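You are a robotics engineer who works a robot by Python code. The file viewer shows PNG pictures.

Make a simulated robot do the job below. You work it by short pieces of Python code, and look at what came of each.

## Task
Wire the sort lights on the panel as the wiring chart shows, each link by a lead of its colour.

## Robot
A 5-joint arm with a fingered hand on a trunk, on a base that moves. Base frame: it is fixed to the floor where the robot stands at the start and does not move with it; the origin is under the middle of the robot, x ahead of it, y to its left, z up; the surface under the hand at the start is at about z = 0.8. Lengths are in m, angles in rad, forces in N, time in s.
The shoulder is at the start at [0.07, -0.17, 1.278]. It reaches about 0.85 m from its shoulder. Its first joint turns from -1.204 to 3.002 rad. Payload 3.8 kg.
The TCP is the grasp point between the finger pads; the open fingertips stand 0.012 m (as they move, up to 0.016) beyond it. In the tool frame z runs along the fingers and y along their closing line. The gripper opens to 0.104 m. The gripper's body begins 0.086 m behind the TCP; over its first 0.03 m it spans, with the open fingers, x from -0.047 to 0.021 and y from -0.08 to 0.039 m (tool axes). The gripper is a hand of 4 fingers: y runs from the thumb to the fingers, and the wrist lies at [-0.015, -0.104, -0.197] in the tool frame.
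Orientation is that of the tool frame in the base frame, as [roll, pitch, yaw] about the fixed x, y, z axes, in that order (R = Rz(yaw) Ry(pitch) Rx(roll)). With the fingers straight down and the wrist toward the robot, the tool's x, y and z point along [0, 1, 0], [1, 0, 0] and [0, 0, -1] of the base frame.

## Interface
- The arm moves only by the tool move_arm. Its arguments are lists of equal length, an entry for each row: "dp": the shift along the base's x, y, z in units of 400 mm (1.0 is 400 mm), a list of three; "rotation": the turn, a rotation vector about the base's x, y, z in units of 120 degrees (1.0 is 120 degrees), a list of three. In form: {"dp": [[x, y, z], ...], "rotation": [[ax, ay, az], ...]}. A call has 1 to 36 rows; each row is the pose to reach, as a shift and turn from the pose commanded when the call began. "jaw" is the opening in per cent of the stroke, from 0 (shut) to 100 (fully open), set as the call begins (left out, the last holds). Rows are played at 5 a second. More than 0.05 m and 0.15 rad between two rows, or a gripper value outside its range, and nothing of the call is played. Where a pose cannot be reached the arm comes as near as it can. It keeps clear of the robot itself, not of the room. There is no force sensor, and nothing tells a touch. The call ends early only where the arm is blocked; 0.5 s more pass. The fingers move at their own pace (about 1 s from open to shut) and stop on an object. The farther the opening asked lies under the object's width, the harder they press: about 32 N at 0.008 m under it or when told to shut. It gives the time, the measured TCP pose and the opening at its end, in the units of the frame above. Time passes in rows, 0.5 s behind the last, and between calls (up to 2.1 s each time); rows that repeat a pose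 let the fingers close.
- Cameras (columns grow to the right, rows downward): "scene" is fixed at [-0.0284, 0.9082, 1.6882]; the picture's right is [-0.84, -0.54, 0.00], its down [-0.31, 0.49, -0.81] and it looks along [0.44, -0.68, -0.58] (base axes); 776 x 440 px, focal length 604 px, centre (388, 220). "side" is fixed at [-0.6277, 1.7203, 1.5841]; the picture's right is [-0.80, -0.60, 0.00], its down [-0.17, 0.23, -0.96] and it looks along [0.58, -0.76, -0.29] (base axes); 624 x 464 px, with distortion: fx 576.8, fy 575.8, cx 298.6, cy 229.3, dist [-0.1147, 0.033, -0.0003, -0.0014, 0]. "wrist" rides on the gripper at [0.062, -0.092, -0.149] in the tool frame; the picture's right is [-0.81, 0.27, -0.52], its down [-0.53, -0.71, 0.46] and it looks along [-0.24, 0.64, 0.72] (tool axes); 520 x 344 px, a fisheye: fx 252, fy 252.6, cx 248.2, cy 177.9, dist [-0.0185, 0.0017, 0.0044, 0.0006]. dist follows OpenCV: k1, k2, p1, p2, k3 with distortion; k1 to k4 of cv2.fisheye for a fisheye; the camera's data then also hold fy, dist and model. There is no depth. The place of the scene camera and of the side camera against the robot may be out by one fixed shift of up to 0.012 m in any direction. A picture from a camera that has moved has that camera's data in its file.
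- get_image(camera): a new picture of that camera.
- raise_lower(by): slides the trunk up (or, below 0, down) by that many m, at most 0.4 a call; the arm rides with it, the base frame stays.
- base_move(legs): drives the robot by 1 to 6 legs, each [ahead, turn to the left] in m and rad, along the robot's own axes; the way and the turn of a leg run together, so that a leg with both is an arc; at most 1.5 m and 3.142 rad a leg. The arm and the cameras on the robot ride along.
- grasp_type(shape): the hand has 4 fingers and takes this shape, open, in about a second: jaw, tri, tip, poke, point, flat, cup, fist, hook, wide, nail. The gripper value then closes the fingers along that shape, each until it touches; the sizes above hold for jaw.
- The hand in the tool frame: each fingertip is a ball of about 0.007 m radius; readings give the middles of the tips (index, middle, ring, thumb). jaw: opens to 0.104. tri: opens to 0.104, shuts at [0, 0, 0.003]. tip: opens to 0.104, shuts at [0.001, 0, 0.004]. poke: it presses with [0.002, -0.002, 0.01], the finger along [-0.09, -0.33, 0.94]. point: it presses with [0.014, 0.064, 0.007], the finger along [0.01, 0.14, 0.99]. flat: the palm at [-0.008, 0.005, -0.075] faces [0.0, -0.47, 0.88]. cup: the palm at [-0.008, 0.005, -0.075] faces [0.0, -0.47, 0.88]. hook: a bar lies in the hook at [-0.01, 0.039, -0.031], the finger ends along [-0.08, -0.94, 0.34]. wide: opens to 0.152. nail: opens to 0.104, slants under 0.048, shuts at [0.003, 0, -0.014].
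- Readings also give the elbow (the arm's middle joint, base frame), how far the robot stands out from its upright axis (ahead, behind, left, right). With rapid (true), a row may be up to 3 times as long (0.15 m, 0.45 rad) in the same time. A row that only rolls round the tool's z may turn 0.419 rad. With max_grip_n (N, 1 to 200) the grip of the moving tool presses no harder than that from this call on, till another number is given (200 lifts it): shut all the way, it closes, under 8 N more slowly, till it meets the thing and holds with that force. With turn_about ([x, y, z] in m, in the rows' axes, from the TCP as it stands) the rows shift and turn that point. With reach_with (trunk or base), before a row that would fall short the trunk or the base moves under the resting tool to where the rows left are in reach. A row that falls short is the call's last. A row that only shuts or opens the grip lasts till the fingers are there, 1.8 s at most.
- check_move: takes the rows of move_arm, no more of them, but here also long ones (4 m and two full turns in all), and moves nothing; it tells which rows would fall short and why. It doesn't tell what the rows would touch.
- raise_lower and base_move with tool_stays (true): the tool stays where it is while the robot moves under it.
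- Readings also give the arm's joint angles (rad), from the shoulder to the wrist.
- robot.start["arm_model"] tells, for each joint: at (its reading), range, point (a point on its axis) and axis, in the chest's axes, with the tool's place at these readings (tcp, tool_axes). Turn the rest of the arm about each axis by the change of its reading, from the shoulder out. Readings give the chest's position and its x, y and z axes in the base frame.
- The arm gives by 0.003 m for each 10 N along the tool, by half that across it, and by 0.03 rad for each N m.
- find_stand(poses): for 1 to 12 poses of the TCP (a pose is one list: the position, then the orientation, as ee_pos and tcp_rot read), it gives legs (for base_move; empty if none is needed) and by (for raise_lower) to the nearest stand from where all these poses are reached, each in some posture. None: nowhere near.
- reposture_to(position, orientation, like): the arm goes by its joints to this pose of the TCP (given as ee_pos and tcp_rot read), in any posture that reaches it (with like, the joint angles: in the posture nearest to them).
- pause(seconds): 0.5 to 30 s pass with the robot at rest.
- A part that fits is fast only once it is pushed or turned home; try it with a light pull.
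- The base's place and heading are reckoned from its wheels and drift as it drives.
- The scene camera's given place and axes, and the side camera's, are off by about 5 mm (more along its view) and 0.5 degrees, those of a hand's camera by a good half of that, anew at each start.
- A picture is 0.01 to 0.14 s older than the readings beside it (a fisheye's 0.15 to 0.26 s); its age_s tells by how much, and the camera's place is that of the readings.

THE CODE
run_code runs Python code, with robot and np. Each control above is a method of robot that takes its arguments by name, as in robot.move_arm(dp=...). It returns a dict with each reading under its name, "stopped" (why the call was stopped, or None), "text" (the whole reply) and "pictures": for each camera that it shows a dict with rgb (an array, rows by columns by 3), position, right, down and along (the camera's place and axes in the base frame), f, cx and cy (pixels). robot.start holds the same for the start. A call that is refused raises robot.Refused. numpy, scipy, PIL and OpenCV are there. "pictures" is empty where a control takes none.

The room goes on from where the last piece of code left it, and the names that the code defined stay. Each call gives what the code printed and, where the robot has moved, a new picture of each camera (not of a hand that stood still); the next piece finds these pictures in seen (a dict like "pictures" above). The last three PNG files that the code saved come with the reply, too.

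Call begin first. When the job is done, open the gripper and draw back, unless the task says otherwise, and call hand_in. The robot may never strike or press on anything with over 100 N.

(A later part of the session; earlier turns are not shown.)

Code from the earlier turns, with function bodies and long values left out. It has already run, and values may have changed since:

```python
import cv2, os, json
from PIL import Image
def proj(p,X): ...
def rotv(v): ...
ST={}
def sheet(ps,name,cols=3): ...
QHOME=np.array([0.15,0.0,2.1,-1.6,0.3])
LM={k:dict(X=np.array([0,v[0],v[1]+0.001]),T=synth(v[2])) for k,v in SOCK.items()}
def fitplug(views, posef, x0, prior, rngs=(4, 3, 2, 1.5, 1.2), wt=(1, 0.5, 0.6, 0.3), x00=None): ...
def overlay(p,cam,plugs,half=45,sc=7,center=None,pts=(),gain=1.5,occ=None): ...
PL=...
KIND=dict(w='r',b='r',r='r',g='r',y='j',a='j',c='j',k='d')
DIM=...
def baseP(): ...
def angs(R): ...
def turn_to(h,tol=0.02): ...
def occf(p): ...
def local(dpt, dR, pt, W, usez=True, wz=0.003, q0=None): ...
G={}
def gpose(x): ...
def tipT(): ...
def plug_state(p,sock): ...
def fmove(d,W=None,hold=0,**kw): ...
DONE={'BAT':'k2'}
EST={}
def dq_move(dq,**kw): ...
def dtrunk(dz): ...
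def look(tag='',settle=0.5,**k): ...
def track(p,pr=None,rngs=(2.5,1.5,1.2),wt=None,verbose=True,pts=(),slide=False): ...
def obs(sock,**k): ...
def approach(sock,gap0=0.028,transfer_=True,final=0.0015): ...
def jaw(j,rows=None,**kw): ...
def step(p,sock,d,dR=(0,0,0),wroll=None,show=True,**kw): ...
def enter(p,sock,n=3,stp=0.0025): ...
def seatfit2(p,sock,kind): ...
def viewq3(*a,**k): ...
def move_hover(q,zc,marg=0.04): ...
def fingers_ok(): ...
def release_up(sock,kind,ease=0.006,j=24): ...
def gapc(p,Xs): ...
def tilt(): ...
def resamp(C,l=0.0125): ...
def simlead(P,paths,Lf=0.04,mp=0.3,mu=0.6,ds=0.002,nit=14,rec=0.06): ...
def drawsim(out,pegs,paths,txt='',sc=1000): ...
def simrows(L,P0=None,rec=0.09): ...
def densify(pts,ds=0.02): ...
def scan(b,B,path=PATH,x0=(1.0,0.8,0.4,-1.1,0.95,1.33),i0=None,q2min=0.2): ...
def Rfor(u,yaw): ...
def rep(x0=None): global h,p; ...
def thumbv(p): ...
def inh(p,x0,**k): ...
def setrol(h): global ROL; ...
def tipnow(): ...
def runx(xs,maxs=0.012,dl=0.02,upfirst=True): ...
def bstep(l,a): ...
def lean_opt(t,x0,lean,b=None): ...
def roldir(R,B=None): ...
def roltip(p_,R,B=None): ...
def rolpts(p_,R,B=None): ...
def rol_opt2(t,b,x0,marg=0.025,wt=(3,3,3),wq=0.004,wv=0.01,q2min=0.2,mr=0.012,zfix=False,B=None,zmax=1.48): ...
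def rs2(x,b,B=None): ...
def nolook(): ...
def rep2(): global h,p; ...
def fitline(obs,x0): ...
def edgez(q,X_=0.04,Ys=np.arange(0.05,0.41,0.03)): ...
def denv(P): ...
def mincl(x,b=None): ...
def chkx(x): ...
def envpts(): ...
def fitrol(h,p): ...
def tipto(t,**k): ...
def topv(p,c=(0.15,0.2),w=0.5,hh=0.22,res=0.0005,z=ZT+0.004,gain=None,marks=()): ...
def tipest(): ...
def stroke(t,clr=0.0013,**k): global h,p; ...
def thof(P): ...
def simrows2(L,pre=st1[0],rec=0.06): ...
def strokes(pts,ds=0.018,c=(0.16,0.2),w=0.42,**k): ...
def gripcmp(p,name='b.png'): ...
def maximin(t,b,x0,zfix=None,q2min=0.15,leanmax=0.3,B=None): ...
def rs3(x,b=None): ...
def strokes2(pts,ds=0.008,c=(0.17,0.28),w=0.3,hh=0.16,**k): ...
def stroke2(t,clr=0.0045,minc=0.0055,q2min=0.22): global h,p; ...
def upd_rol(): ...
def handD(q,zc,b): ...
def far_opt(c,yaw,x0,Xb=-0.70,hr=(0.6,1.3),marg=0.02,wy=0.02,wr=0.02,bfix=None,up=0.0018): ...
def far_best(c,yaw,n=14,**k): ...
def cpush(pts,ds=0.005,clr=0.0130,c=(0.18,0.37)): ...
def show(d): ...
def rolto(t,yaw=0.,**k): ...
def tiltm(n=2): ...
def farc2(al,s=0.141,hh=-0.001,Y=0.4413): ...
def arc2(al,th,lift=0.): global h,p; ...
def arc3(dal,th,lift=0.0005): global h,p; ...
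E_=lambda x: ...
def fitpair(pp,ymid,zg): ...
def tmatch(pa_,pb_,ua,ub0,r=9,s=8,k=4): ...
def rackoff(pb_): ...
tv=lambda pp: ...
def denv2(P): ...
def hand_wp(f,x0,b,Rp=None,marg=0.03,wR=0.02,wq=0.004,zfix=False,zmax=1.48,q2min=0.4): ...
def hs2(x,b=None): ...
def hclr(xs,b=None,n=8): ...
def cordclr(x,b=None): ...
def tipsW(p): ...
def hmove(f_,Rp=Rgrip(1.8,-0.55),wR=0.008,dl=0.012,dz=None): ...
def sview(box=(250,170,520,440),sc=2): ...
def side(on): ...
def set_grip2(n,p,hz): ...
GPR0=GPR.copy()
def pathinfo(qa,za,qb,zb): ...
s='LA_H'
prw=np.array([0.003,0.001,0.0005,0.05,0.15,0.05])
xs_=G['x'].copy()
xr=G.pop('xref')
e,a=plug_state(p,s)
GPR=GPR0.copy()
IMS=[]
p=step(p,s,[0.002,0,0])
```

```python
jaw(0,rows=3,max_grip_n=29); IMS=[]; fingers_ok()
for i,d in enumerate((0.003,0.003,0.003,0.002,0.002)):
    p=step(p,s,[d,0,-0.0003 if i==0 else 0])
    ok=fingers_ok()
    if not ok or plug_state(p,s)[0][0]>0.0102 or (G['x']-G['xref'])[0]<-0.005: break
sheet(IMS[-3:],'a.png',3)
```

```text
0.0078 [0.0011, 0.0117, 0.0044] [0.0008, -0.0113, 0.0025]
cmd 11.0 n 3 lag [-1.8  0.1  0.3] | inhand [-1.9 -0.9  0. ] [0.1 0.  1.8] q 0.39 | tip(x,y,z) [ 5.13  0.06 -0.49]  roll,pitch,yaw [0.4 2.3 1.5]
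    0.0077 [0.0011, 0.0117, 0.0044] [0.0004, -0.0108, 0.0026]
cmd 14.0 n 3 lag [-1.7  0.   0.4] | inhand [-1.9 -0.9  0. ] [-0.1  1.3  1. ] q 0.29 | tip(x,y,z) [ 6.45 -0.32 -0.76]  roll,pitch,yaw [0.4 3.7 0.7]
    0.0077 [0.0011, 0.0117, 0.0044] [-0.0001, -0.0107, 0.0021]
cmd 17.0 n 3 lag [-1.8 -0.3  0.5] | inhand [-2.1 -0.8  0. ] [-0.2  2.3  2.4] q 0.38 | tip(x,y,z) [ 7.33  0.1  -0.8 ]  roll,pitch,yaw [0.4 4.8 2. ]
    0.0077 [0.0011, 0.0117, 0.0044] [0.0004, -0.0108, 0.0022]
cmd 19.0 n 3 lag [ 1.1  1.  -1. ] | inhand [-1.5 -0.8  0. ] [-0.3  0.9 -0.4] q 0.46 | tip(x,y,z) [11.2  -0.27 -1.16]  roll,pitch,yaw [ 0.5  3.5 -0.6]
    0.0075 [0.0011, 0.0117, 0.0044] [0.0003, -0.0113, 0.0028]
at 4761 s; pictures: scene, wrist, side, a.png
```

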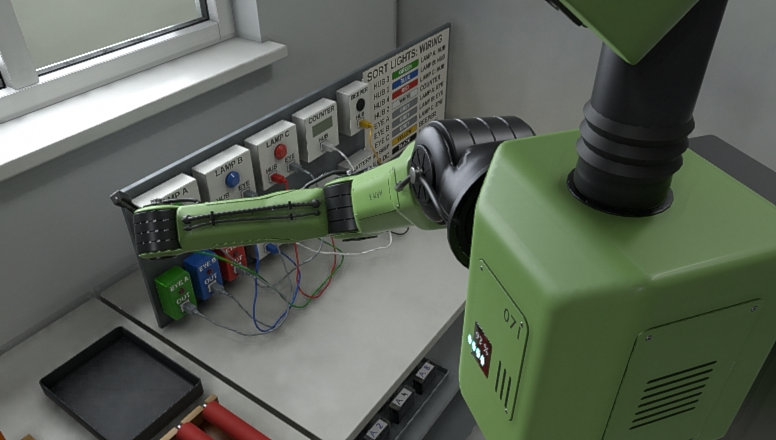

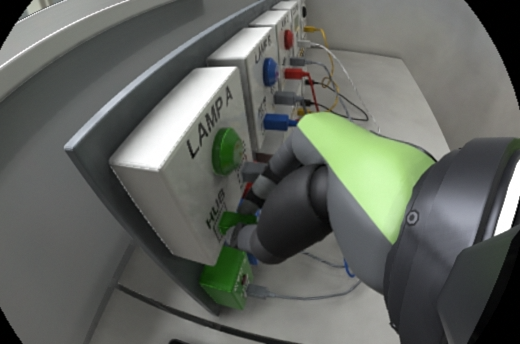

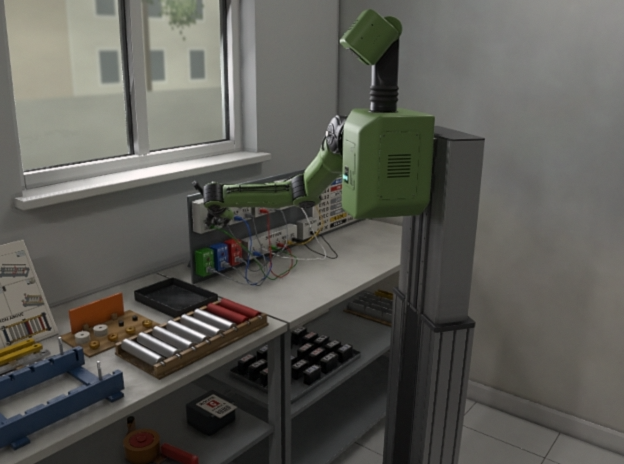

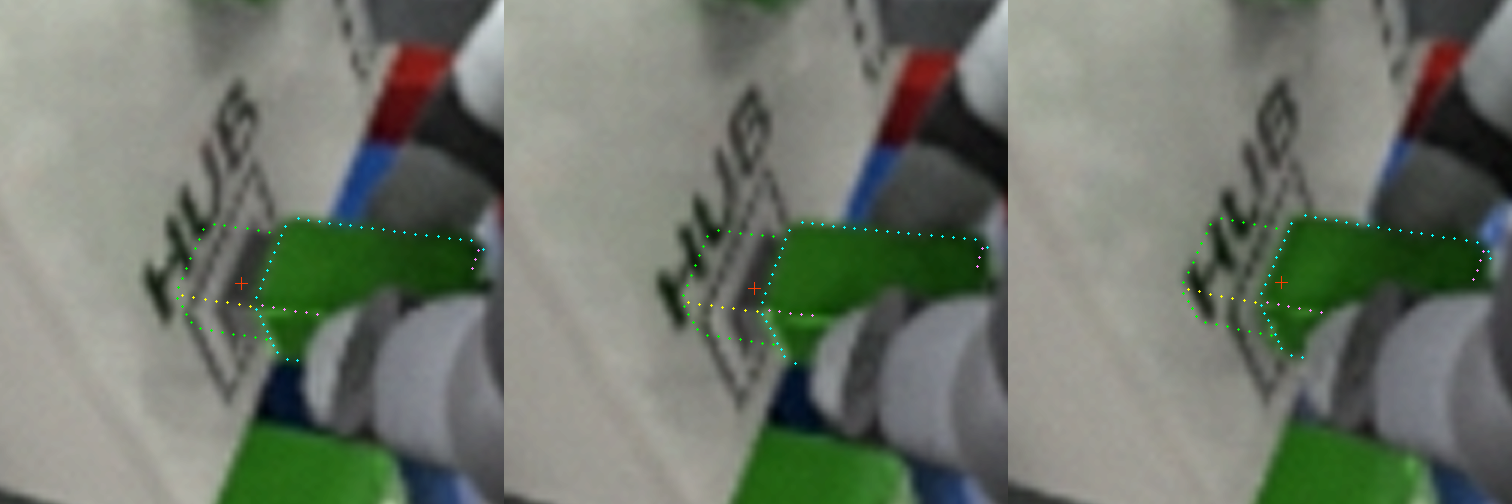

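```python
IMS=[]
p=step(p,s,[0.0015,0,0]); fingers_ok()
p=release_up(s,'r',0.005,j=22); IMS.extend(seatfit2(p,'LA_E','j')); sheet(IMS,'a.png',3)
```

```text
cmd 20.5 n 3 lag [-1.3  0.2  0.1] | inhand [-1.7 -0.8  0. ] [-0.2  0.8 -0.5] q 0.43 | tip(x,y,z) [11.16 -0.05 -1.04]  roll,pitch,yaw [ 0.8  3.3 -0.8]
    0.0075 [0.0011, 0.0117, 0.0044] [0.0003, -0.0113, 0.0028]
loc n=6 med=0.03 max=0.05 dcam [ 0.2  0.5 -0.7] seg [-0.8448 -0.0378 -0.0931]
seat LA_H depth 11.4 of 12.0 (gap 0.6) yz [0.1 0. ] rpy [ 0.3 -0.1 -1. ] q 0.42
th 0.71 q [-0.03  0.94  1.67 -1.86  2.66]
seat LA_E depth 13.2 of 14.0 (gap 0.8) yz [0.  0.1] rpy [-0.2 -0.4 -0.5] q 0.39
at 4767 s; pictures: scene, wrist, side, a.png
```

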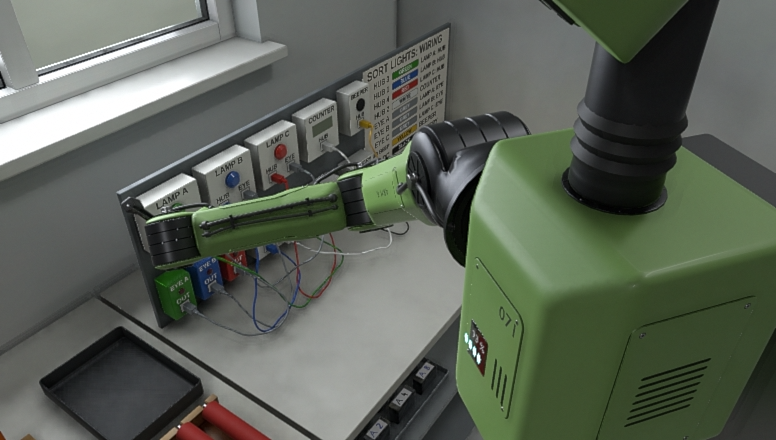

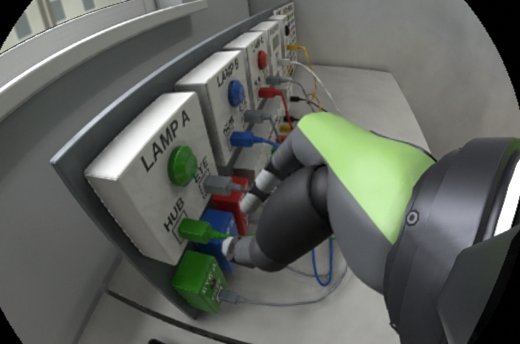

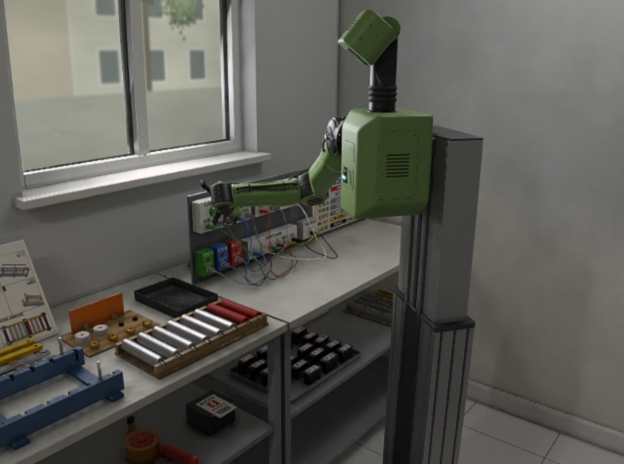

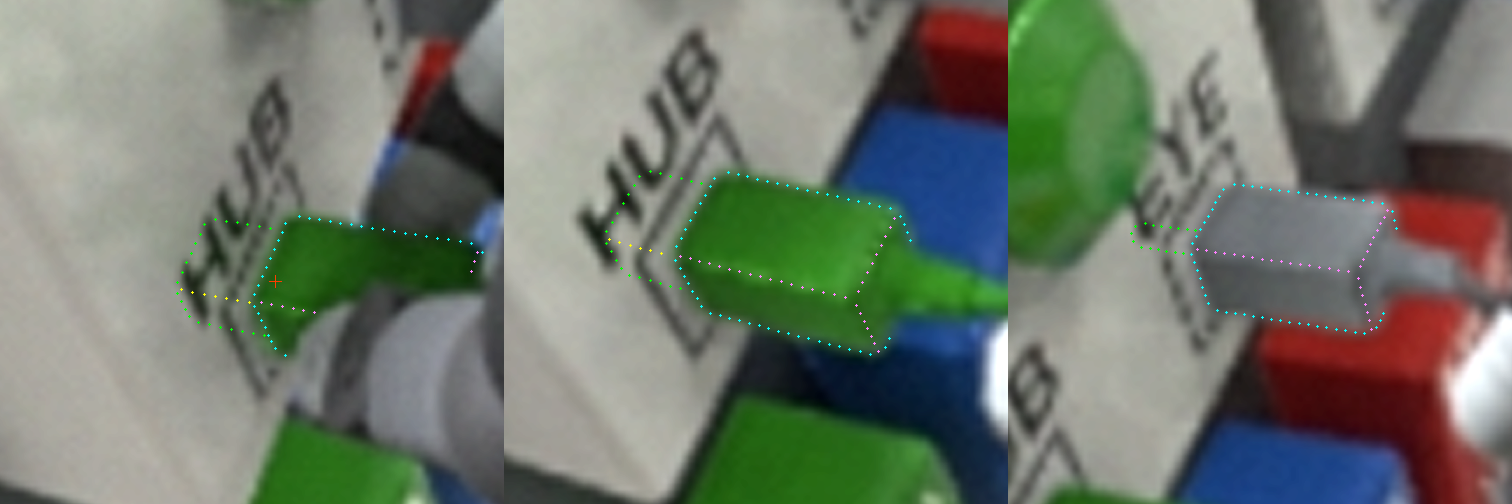

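```python
DONE['LA_H']='g1'; PL.clear()
dtrunk(0.03); fmove([-0.04,0,0.01]); fmove([-0.05,0,0.0]); 
p=look(); Image.fromarray(sview((100,60,470,400),3)).save('b.png')
print({k:LM[k]['X'].round(3).tolist() for k in DONE}); print(KIND)
```

```text
loc n=13 med=0.10 max=0.22 dcam [-0.5 -0.1 -0.5] seg [-0.845  -0.0378 -0.0931]
{'BAT': [-0.0, -0.192, 0.858], 'HD': [-0.0, -0.072, 0.858], 'HB': [-0.0, -0.026, 0.858], 'H4': [-0.0, 0.02, 0.858], 'H3': [-0.0, 0.066, 0.858], 'H1': [-0.0, 0.158, 0.858], 'CNT': [-0.0, -0.052, 1.018], 'H2': [-0.0, 0.112, 0.858], 'LC_H': [-0.0, 0.116, 1.018], 'EC': [-0.0, 0.247, 0.858], 'LC_E': [0.0, 0.06, 1.017], 'BPR': [-0.0, -0.192, 1.018], 'EB': [0.0, 0.317, 0.858], 'LB_E': [-0.0, 0.195, 1.017], 'LB_H': [-0.0, 0.25, 1.017], 'EA': [0.0, 0.387, 0.858], 'LA_E': [-0.0, 0.329, 1.017], 'LA_H': [-0.0, 0.385, 1.017]}
{'w': 'r', 'b': 'r', 'r': 'r', 'g': 'r', 'y': 'j', 'a': 'j', 'c': 'j', 'k': 'd', 'd': 'j'}
at 4771 s; pictures: scene, wrist, side, b.png
```

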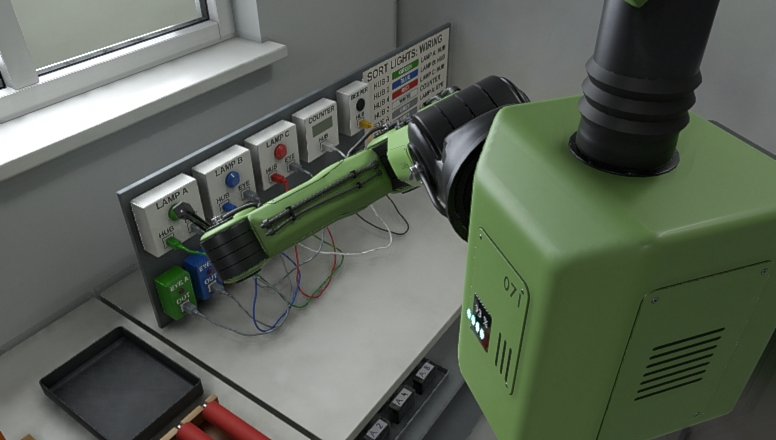

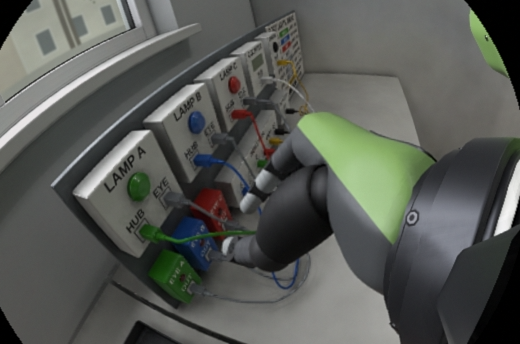

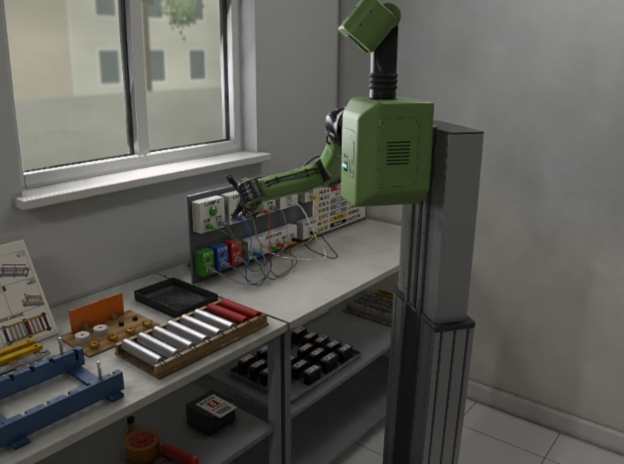

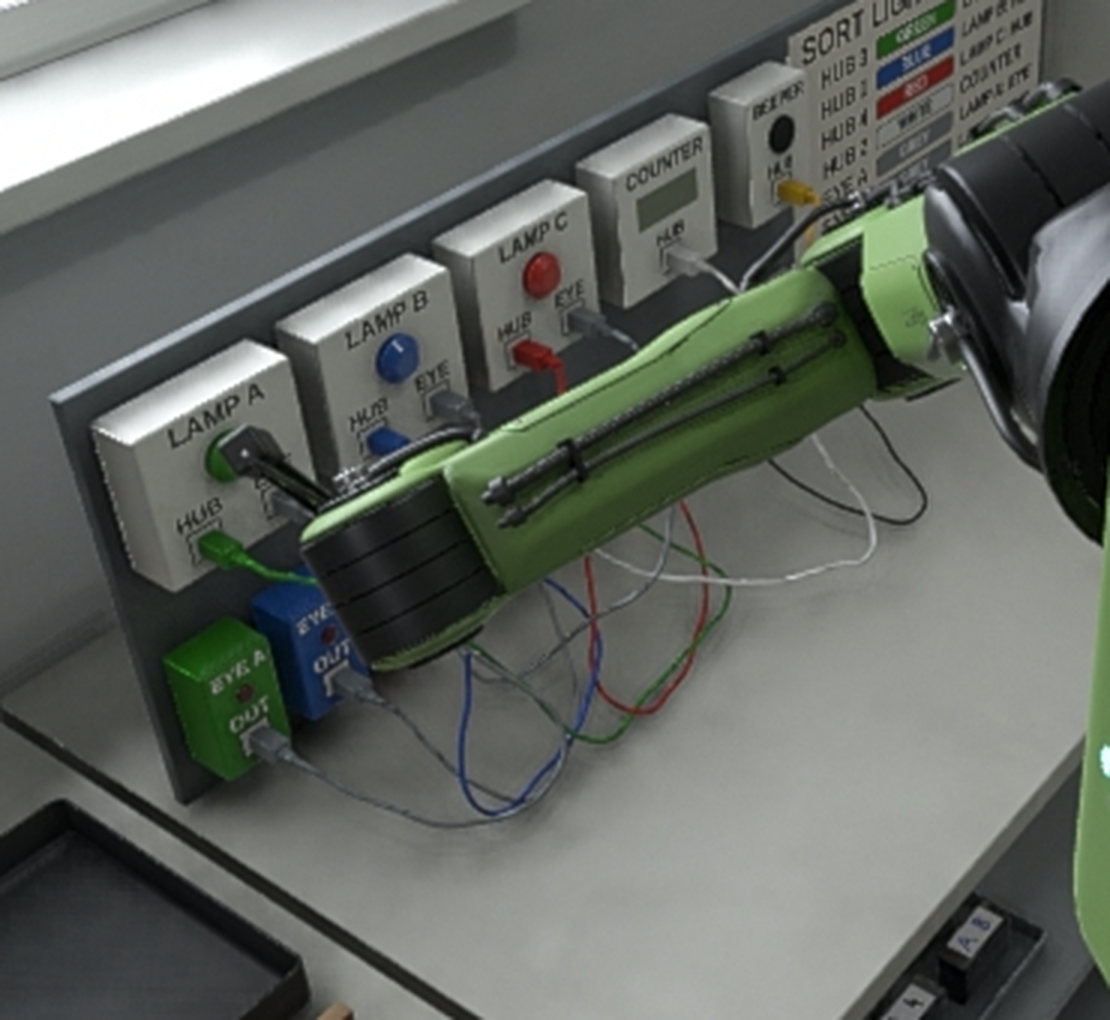

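```python
SEAT={}
def seats(p,maxd=0.42,name='a.png'):
    ims=[]; occ=occf(p)
    for k,n in sorted(DONE.items(),key=lambda a:(-LM[a[0]]['X'][2],-LM[a[0]]['X'][1])):
        X=LM[k]['X']; uv=proj(p['P'],np.array([X,X-[0.028,0,0]])); d=np.linalg.norm(X-p['P']['position'])
        if d>maxd or uv.min()<12 or uv[:,0].max()>508 or uv[:,1].max()>332 or occ(uv).any() or np.hypot(*(uv-[248,178]).T).max()>255: continue
        try:
            im=seatfit2(p,k,KIND[n[0]])[0]; g=(DIM[KIND[n[0]]]['tl']-ST['seat'][0])*1000; SEAT.setdefault(k,[]).append((round(g,1),round(d,2)))
            im=np.ascontiguousarray(np.array(Image.fromarray(im).resize((336,336)))); cv2.putText(im,'%s %.1f'%(k,g),(5,22),0,0.7,(255,255,0),2); ims.append(im)
        except Exception as e: print(k,'fail',e)
    sheet(ims,name,5)
fmove([-0.04,0,0.0]); fmove([-0.04,0,0.0])
zc=1.47
q=viewq3([-0.02,0.30,0.93],0.27,[0.75,0.0,-0.66],uv=(165,150),qi=list(ST['q']),zc=zc,marg=0.06); move_hover(q,zc,marg=0.05); p=look(); seats(p,0.36)
Image.fromarray(np.clip(np.array(Image.fromarray(p['rgb']).resize((1300,860),Image.BICUBIC))*1.4,0,255).astype(np.uint8)).save('b.png')
```

```text
view q [-0.57  1.07  1.73 -1.66  1.64] tcp [-0.158  0.246  1.036] cam [-0.22   0.409  1.1  ] pix [108. 117.] [(0.215, 'tip'), (0.058, 'tip'), (0.863, 'upper')]
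  path [(0.215, 'tip'), (0.058, 'tip')] ends (0.184, 'tip') (0.058, 'tip')
loc n=12 med=0.07 max=0.19 dcam [ 0.6  1.  -1. ] seg [-0.8449 -0.0375 -0.0934]
seat LB_E depth 13.6 of 14.0 (gap 0.4) yz [-0.  0.] rpy [-3.   0.8 -0.2] q 0.42
seat LB_H depth 11.4 of 12.0 (gap 0.6) yz [-0.  0.] rpy [ 0.4 -0.1  0.4] q 0.50
seat LA_E depth 14.0 of 14.0 (gap 0.0) yz [0.  0.1] rpy [ 0.5 -0.8  0.8] q 0.30
seat EB depth 17.8 of 14.0 (gap -3.8) yz [0.1 0. ] rpy [ 5.9 -0.2 -0.2] q 0.39
seat EA depth 17.8 of 14.0 (gap -3.8) yz [0. 0.] rpy [ 4.1 -0.1 -0.1] q 0.55
at 4778 s; pictures: scene, wrist, side, a.png, b.png
```

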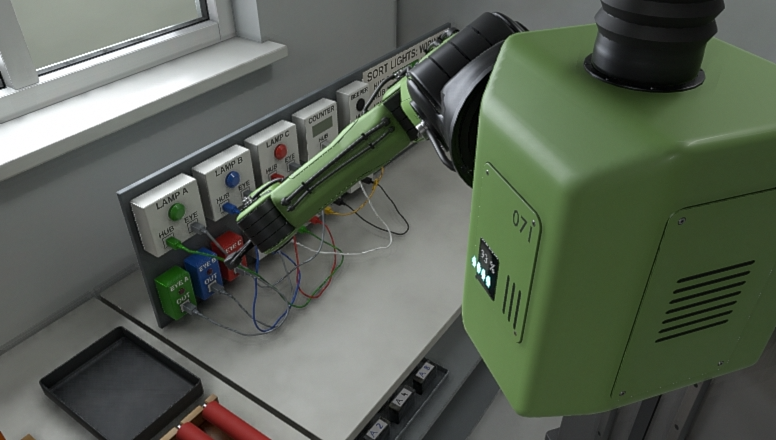

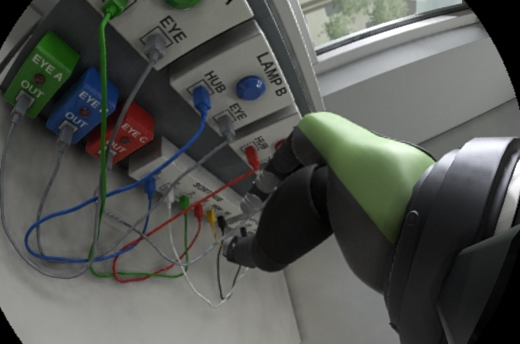

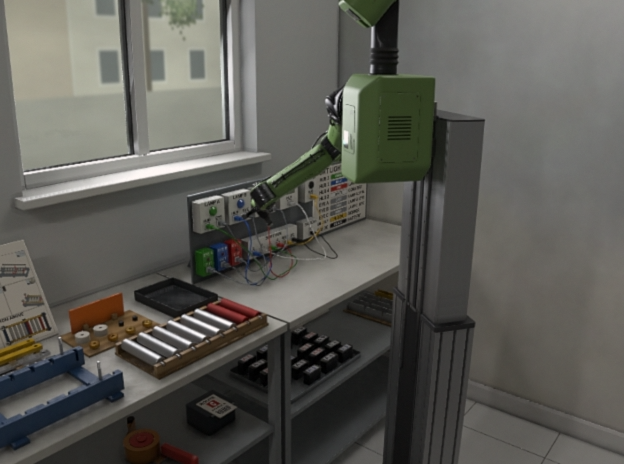

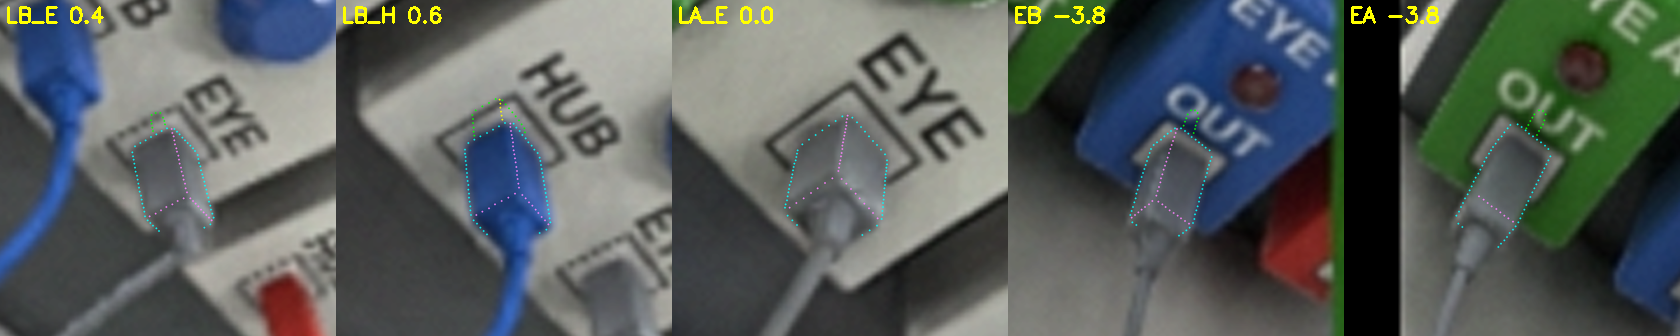

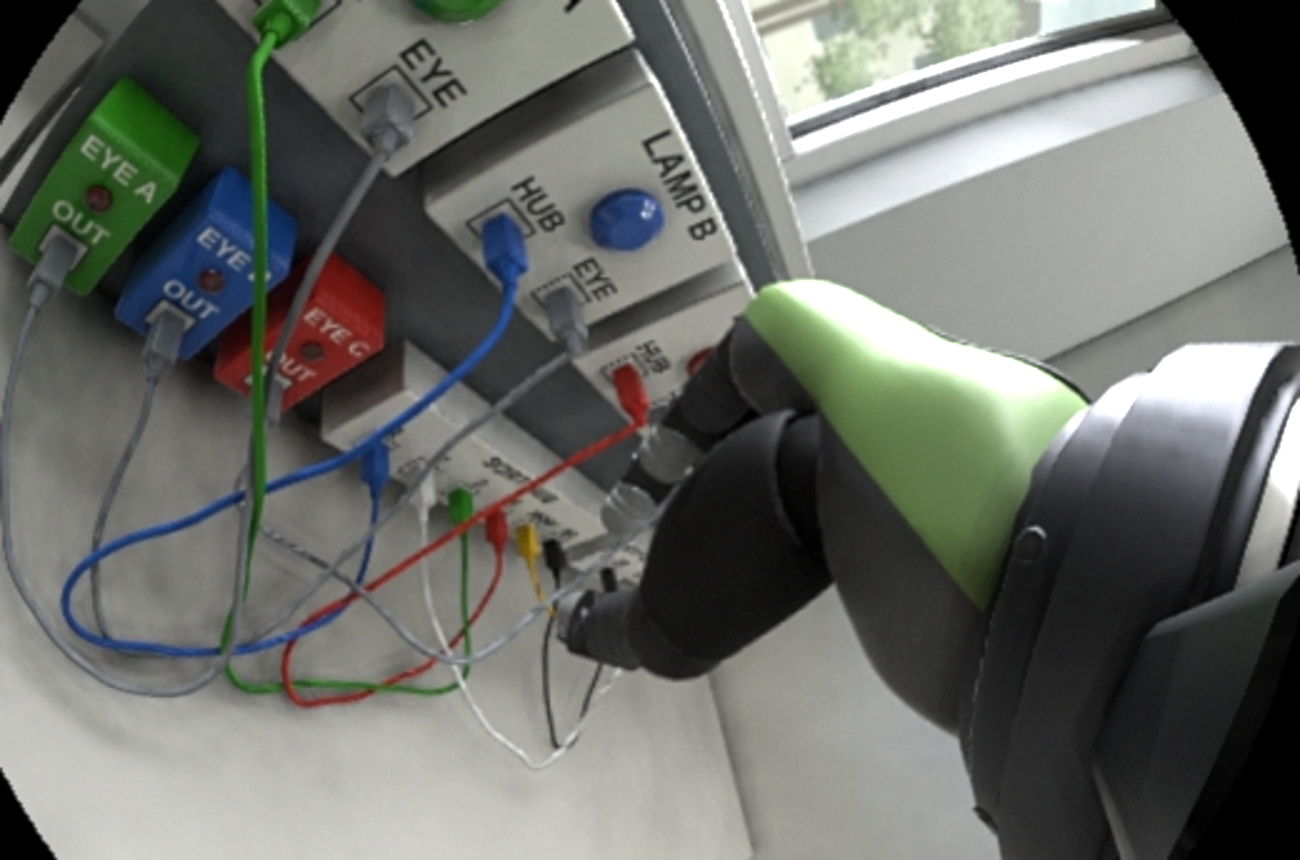

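```python
def seatfit3(p,sock,kind):
    tl=DIM[kind]['tl']; X=LM[sock]['X']; res=[]
    def posef(x,iv):
        R=rotv(x[3:]); return [(kind,DIM[kind],R,X+[0,x[1],x[2]]+R@[x[0]-tl-0.013,0,0])]
    for d0 in (tl-0.0007,tl-0.0027,tl-0.0047,tl-0.0067):
        x,sd,q=fitplug([(p,p['P'],occf(p))],posef,[d0,0,0,0,0,0],[0.005,0.0003,0.0003,0.03 if kind=='r' else 0.2,0.02,0.02],rngs=(1.5,1.2,1.2),wt=(1,0.6,0,0))
        res.append((q,(tl-x[0])*1000,x))
    print(sock,[(round(g,1),round(q,2)) for q,g,x in res])
    q,g,x=max([r for r in res if r[1]>-1.2] or res,key=lambda r:r[0]); ST['seat']=x
    return [overlay(p,p['P'],posef(x,0),half=24,sc=7,occ=occf(p),gain=1.7)]
def seats(p,maxd=0.42,name='a.png',only=None):
    ims=[]; occ=occf(p)
    for k,n in sorted(DONE.items(),key=lambda a:(-round(LM[a[0]]['X'][2],2),-LM[a[0]]['X'][1])):
        if only and k not in only: continue
        X=LM[k]['X']; uv=proj(p['P'],np.array([X,X-[0.028,0,0]])); d=np.linalg.norm(X-p['P']['position'])
        if d>maxd or uv.min()<12 or uv[:,0].max()>508 or uv[:,1].max()>332 or occ(uv).any() or np.hypot(*(uv-[248,178]).T).max()>255: continue
        try:
            im=seatfit3(p,k,KIND[n[0]])[0]; g=(DIM[KIND[n[0]]]['tl']-ST['seat'][0])*1000; SEAT.setdefault(k,[]).append((round(g,1),round(d,2)))
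            im=np.ascontiguousarray(np.array(Image.fromarray(im).resize((336,336)))); cv2.putText(im,'%s %.1f'%(k,g),(5,22),0,0.7,(255,255,0),2); ims.append(im)
        except Exception as e: print(k,'fail',e)
    if ims: sheet(ims,name,5)
SEAT={}
seats(p,0.36,'c.png')
q=viewq3([-0.02,0.24,0.87],0.31,[0.45,-0.25,-0.85],uv=(180,150),qi=[-0.3,0.85,1.6,-1.6,2.6],zc=zc,marg=0.055); move_hover(q,zc,marg=0.045); p=look(); seats(p,0.40)
Image.fromarray(np.clip(np.array(Image.fromarray(p['rgb']).resize((1300,860),Image.BICUBIC))*1.4,0,255).astype(np.uint8)).save('b.png')
```

```text
LA_E [(np.float64(0.1), 0.35), (np.float64(0.3), 0.34), (np.float64(0.9), 0.31), (np.float64(5.5), 0.24)]
LB_H [(np.float64(0.6), 0.53), (np.float64(0.6), 0.52), (np.float64(0.7), 0.52), (np.float64(7.3), 0.33)]
LB_E [(np.float64(0.4), 0.44), (np.float64(0.5), 0.44), (np.float64(0.5), 0.45), (np.float64(0.8), 0.39)]
EA [(np.float64(-0.1), 0.57), (np.float64(3.5), 0.42), (np.float64(3.6), 0.42), (np.float64(8.9), 0.35)]
EB [(np.float64(0.4), 0.51), (np.float64(0.4), 0.51), (np.float64(7.5), 0.35), (np.float64(7.6), 0.35)]
view q [-0.41  0.92  1.59 -1.75  1.58] tcp [-0.18   0.241  1.003] cam [-0.204  0.412  1.072] pix [115. 118.] [(0.184, 'tip'), (0.053, 'tip'), (0.886, 'upper')]
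  path [(0.184, 'tip'), (0.053, 'tip')] ends (0.058, 'tip') (0.053, 'tip')
loc n=11 med=0.07 max=0.43 dcam [ 1.   0.3 -0.9] seg [-0.845  -0.0372 -0.0937]
LB_H [(np.float64(0.7), 0.51), (np.float64(0.8), 0.5), (np.float64(0.8), 0.47), (np.float64(0.9), 0.5)]
LB_E [(np.float64(0.5), 0.41), (np.float64(0.6), 0.41), (np.float64(0.6), 0.39), (np.float64(6.8), 0.31)]
LC_H [(np.float64(1.0), 0.6), (np.float64(1.1), 0.6), (np.float64(1.0), 0.61), (np.float64(7.6), 0.35)]
EB [(np.float64(0.6), 0.46), (np.float64(0.6), 0.47), (np.float64(4.0), 0.33), (np.float64(6.0), 0.3)]
EC [(np.float64(0.5), 0.34), (np.float64(0.6), 0.31), (np.float64(4.6), 0.22), (np.float64(5.7), 0.2)]
H1 [(np.float64(0.9), 0.4), (np.float64(0.9), 0.4), (np.float64(0.9), 0.41), (np.float64(9.5), 0.19)]
at 4780 s; pictures: scene, wrist, side, c.png, a.png, b.png
```

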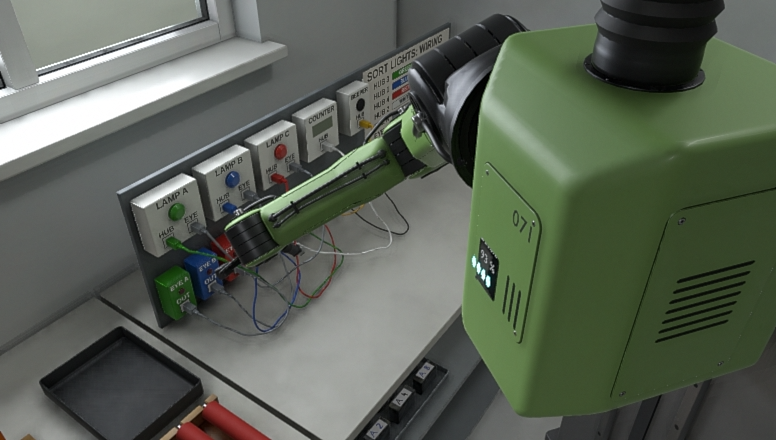

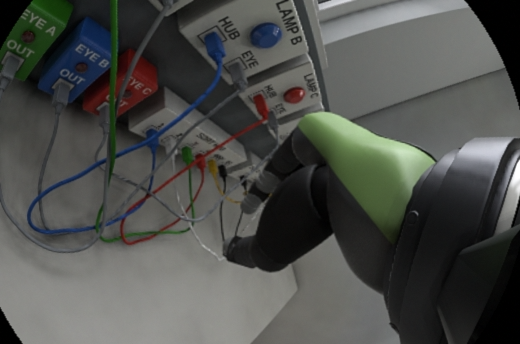

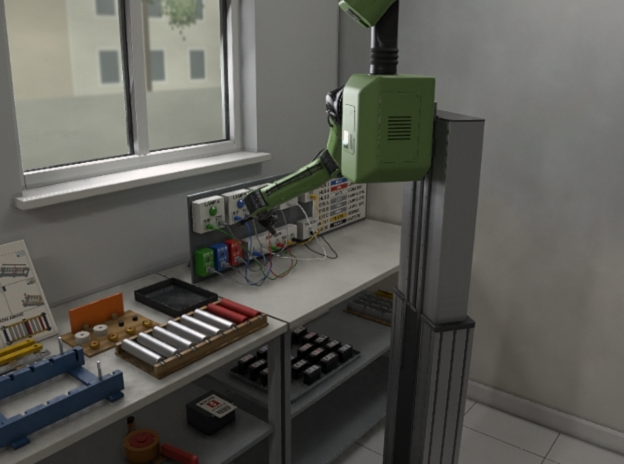

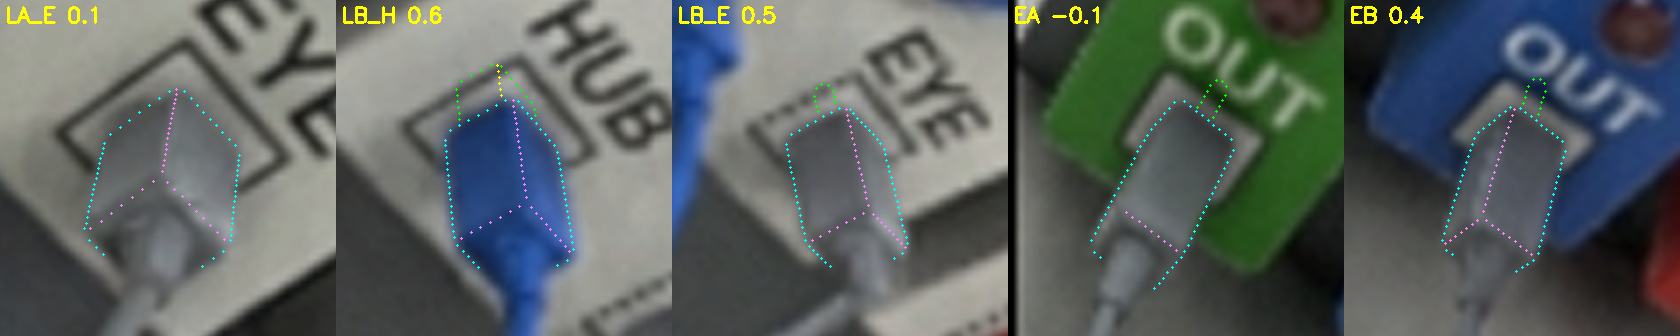

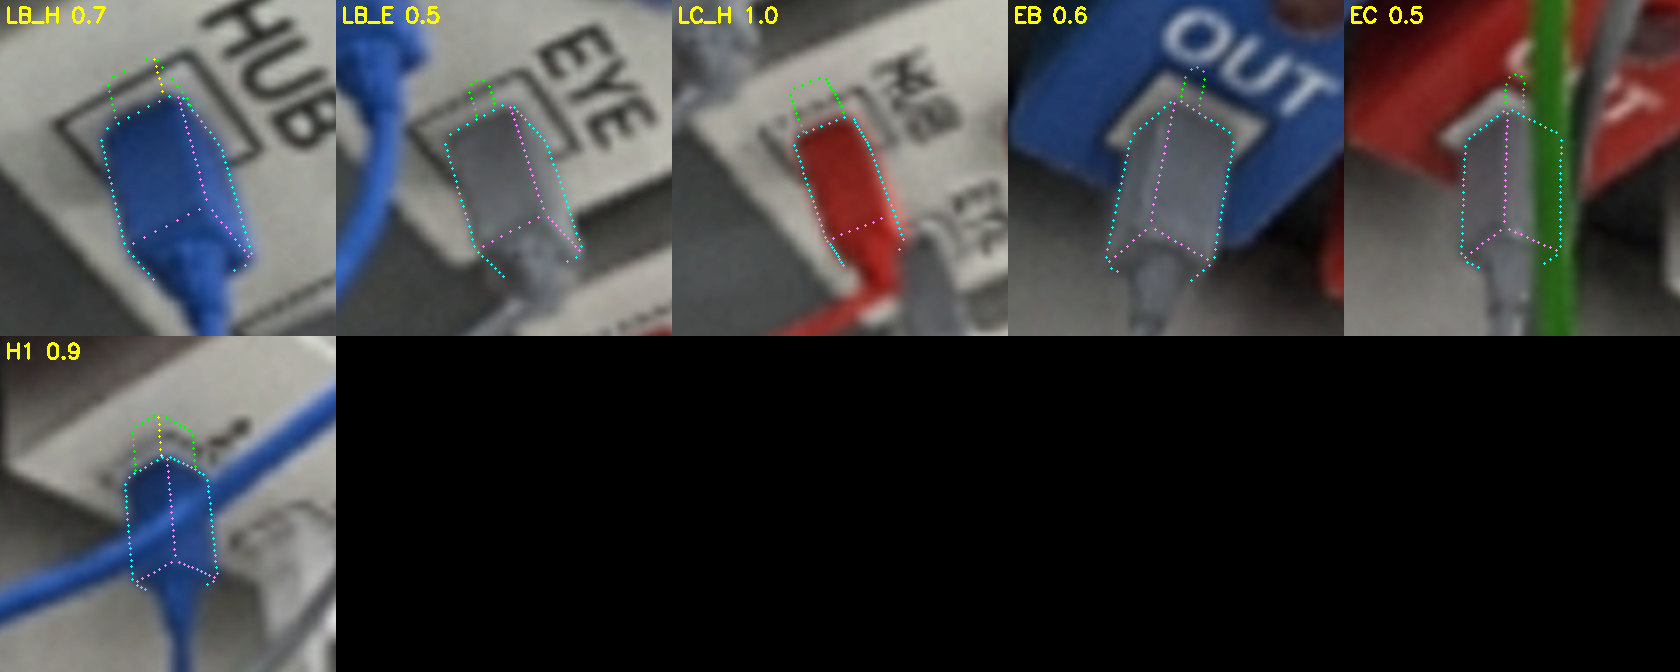

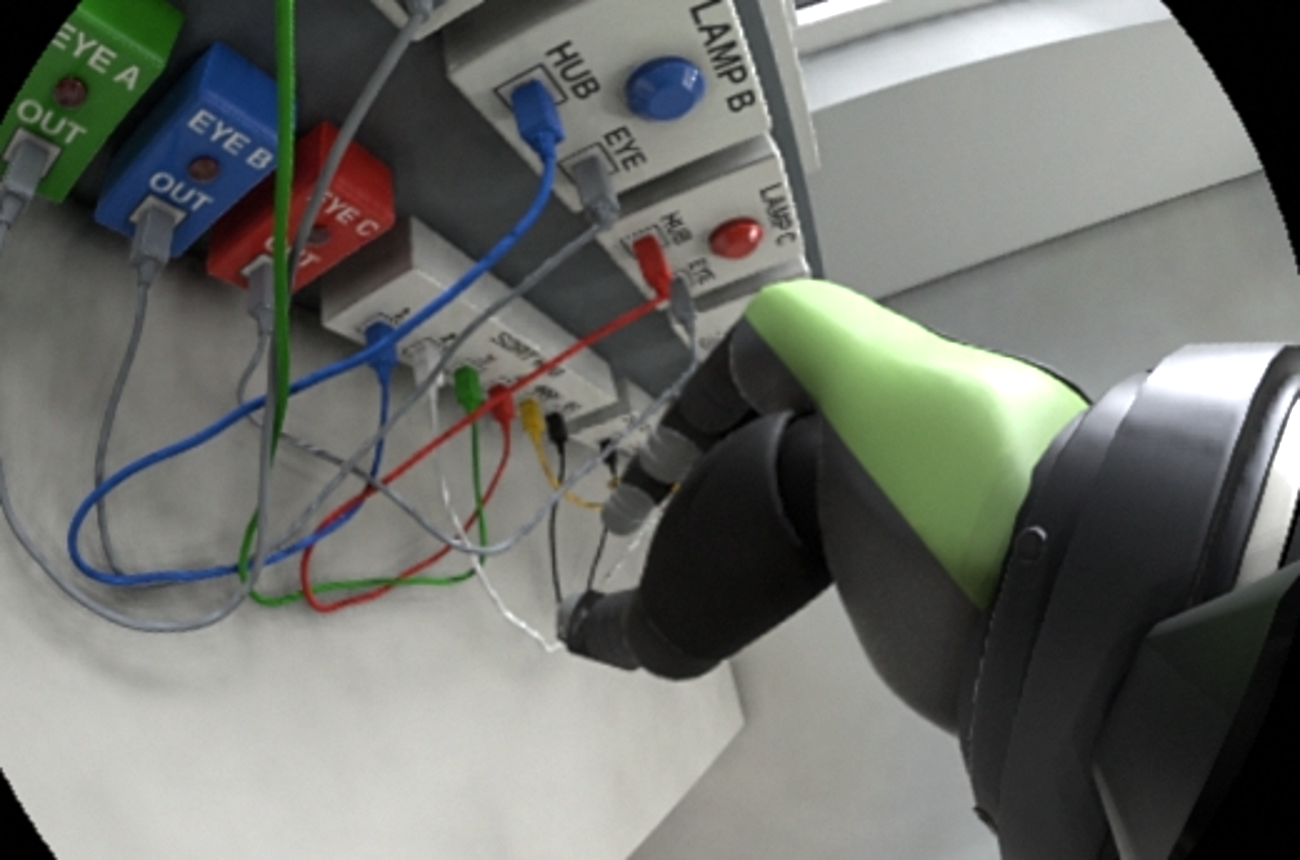

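```python
print(QHOME)
move_hover(np.array(QHOME),1.47); turn_to(0.35); EST.clear()
q=viewq3([-0.02,0.05,0.92],0.32,[0.7,-0.2,-0.7],uv=(170,130),qi=[-0.3,0.85,1.6,-1.6,2.2],zc=1.47,marg=0.07); move_hover(q,1.47,marg=0.05); p=look(); print(baseP()); seats(p,0.42)
Image.fromarray(np.clip(np.array(Image.fromarray(p['rgb']).resize((1300,860),Image.BICUBIC))*1.4,0,255).astype(np.uint8)).save('b.png')
```

```text
[ 0.15  0.    2.1  -1.6   0.3 ]
  path [(0.075, 'tip'), (0.05, 'tip')] ends (0.054, 'tip') (0.317, 'palm')
view q [-0.09  0.92  1.48 -1.07  0.77] tcp [-0.175  0.016  1.041] cam [-0.244  0.164  1.128] pix [147. 112.] [(0.224, 'tip'), (0.069, 'tip'), (0.732, 'ring')]
  path [(0.187, 'tip'), (0.054, 'tip')] ends (0.171, 'tip') (0.068, 'tip')
loc n=13 med=0.10 max=0.28 dcam [-0.8  0.7 -1.3] seg [-0.8463 -0.0348 -0.0968]
[-0.7821  0.459   0.3556]
LC_H [(np.float64(1.0), 0.4), (np.float64(1.0), 0.39), (np.float64(1.0), 0.4), (np.float64(1.1), 0.42)]
LC_E [(np.float64(-0.2), 0.38), (np.float64(-0.1), 0.38), (np.float64(-0.1), 0.37), (np.float64(7.1), 0.16)]
CNT [(np.float64(0.9), 0.43), (np.float64(1.1), 0.43), (np.float64(1.1), 0.43), (np.float64(1.2), 0.42)]
H1 [(np.float64(0.5), 0.57), (np.float64(0.5), 0.6), (np.float64(4.4), 0.35), (np.float64(7.3), 0.33)]
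H2 [(np.float64(0.7), 0.4), (np.float64(0.8), 0.41), (np.float64(0.8), 0.41), (np.float64(1.3), 0.39)]
H3 [(np.float64(0.7), 0.45), (np.float64(0.7), 0.45), (np.float64(0.7), 0.45), (np.float64(0.7), 0.45)]
H4 [(np.float64(1.0), 0.41), (np.float64(1.0), 0.41), (np.float64(1.0), 0.41), (np.float64(4.8), 0.19)]
HB [(np.float64(1.5), 0.59), (np.float64(1.5), 0.57), (np.float64(1.5), 0.56), (np.float64(5.8), 0.38)]
at 4792 s; pictures: scene, wrist, side, a.png, b.png
```

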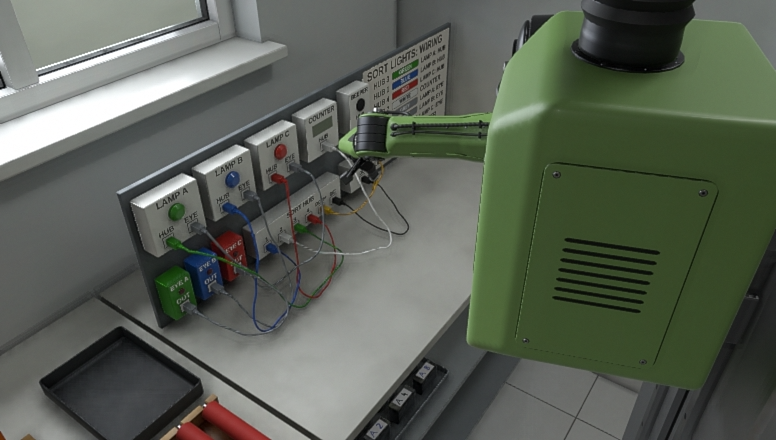

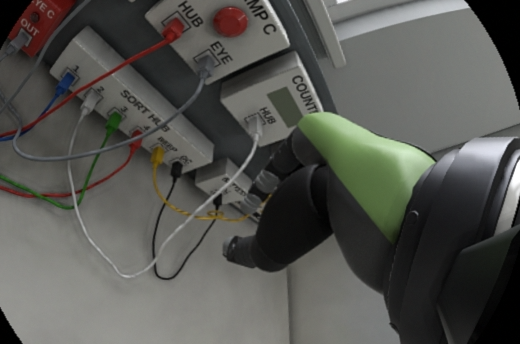

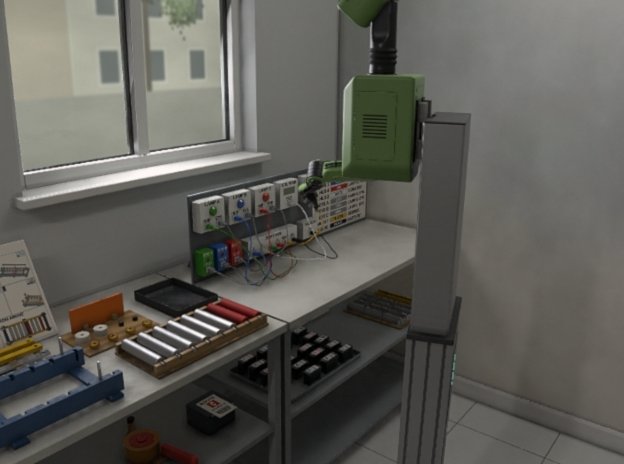

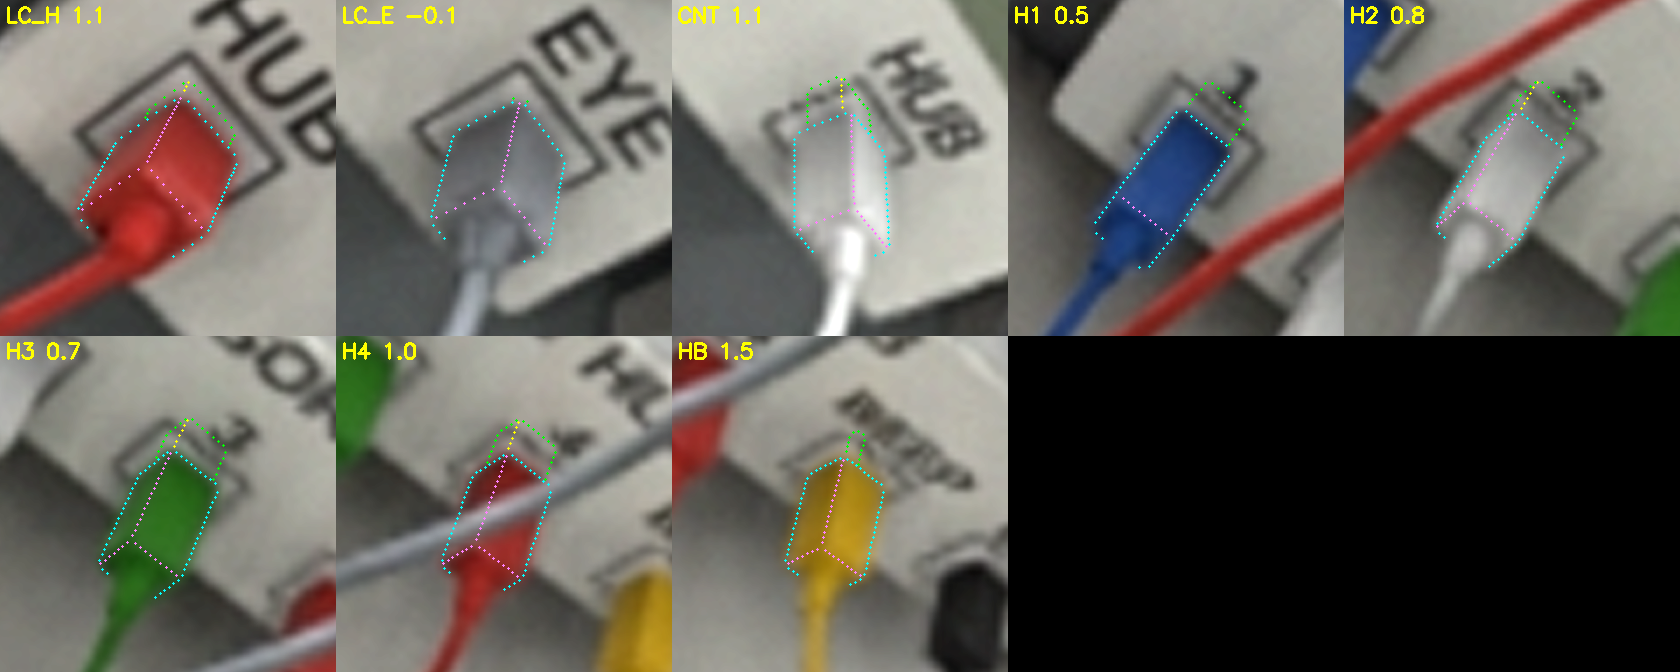

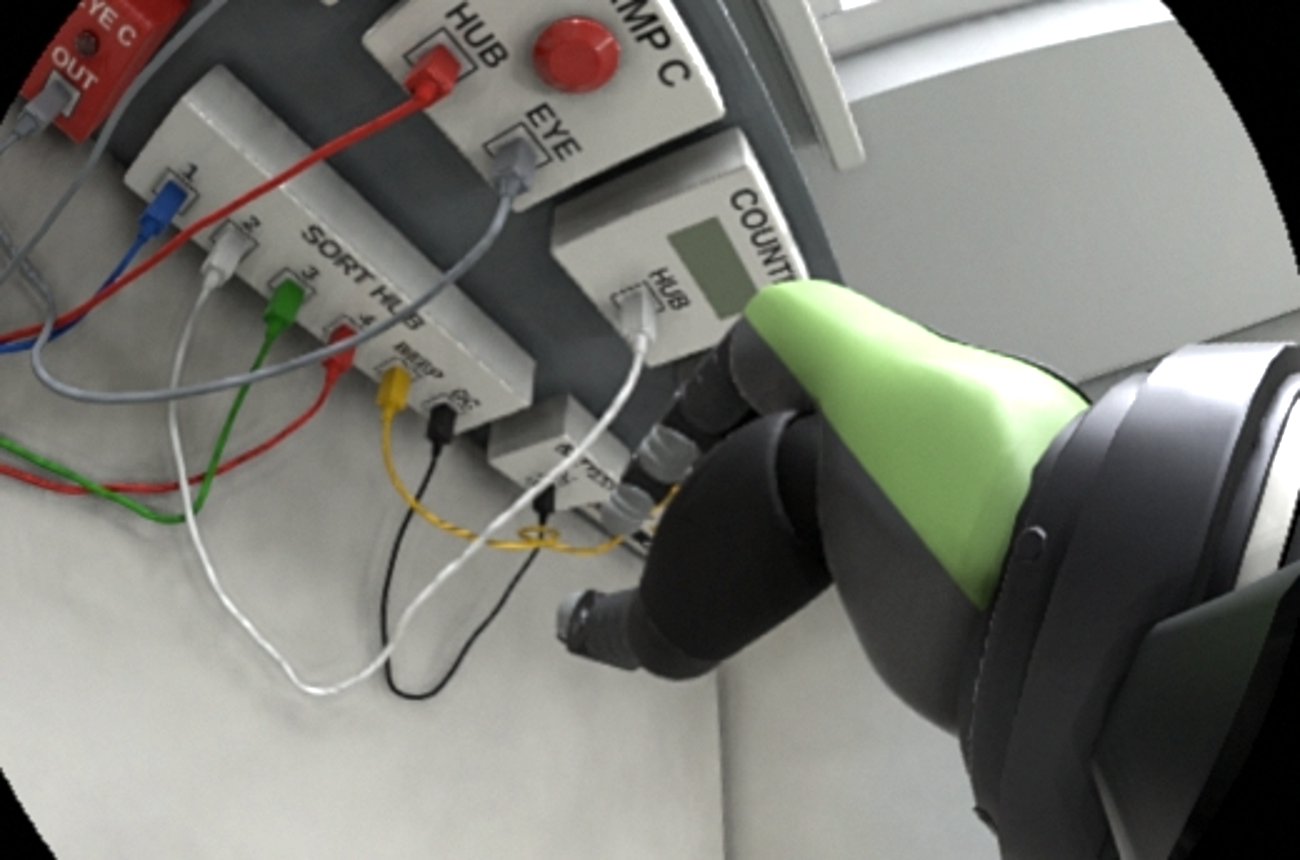

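```python
turn_to(0.1); EST.clear()
q=viewq3([-0.02,-0.10,0.90],0.29,[0.65,-0.15,-0.72],uv=(170,130),qi=list(ST['q']),zc=1.42,marg=0.06); move_hover(q,1.42,marg=0.045); p=look(); print(baseP()); seats(p,0.42)
Image.fromarray(np.clip(np.array(Image.fromarray(p['rgb']).resize((1300,860),Image.BICUBIC))*1.4,0,255).astype(np.uint8)).save('b.png')
```

```text
view q [ 0.73  0.69  0.65 -1.09  0.51] tcp [-0.192 -0.12   1.003] cam [-0.174  0.005  1.139] pix [124.  91.] [(0.189, 'tip'), (0.058, 'tip'), (0.573, 'palm2')]
  path [(0.227, 'tip'), (0.091, 'tip')] ends (0.168, 'tip') (0.091, 'tip')
loc n=8 med=0.03 max=0.10 dcam [-0.5 -1.4 -0. ] seg [-0.847  -0.0336 -0.1007]
[-0.7817  0.46    0.0984]
BPR [(np.float64(0.6), 0.55), (np.float64(0.6), 0.54), (np.float64(4.4), 0.36), (np.float64(5.2), 0.29)]
H4 [(np.float64(0.8), 0.64), (np.float64(0.8), 0.64), (np.float64(4.2), 0.4), (np.float64(7.3), 0.36)]
HB [(np.float64(0.8), 0.48), (np.float64(0.9), 0.58), (np.float64(6.1), 0.3), (np.float64(6.3), 0.3)]
HD [(np.float64(1.0), 0.65), (np.float64(1.0), 0.64), (np.float64(1.1), 0.59), (np.float64(4.9), 0.39)]
BAT [(np.float64(1.1), 0.51), (np.float64(1.1), 0.5), (np.float64(1.1), 0.51), (np.float64(4.6), 0.33)]
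at 4797 s; pictures: scene, wrist, side, a.png, b.png
```

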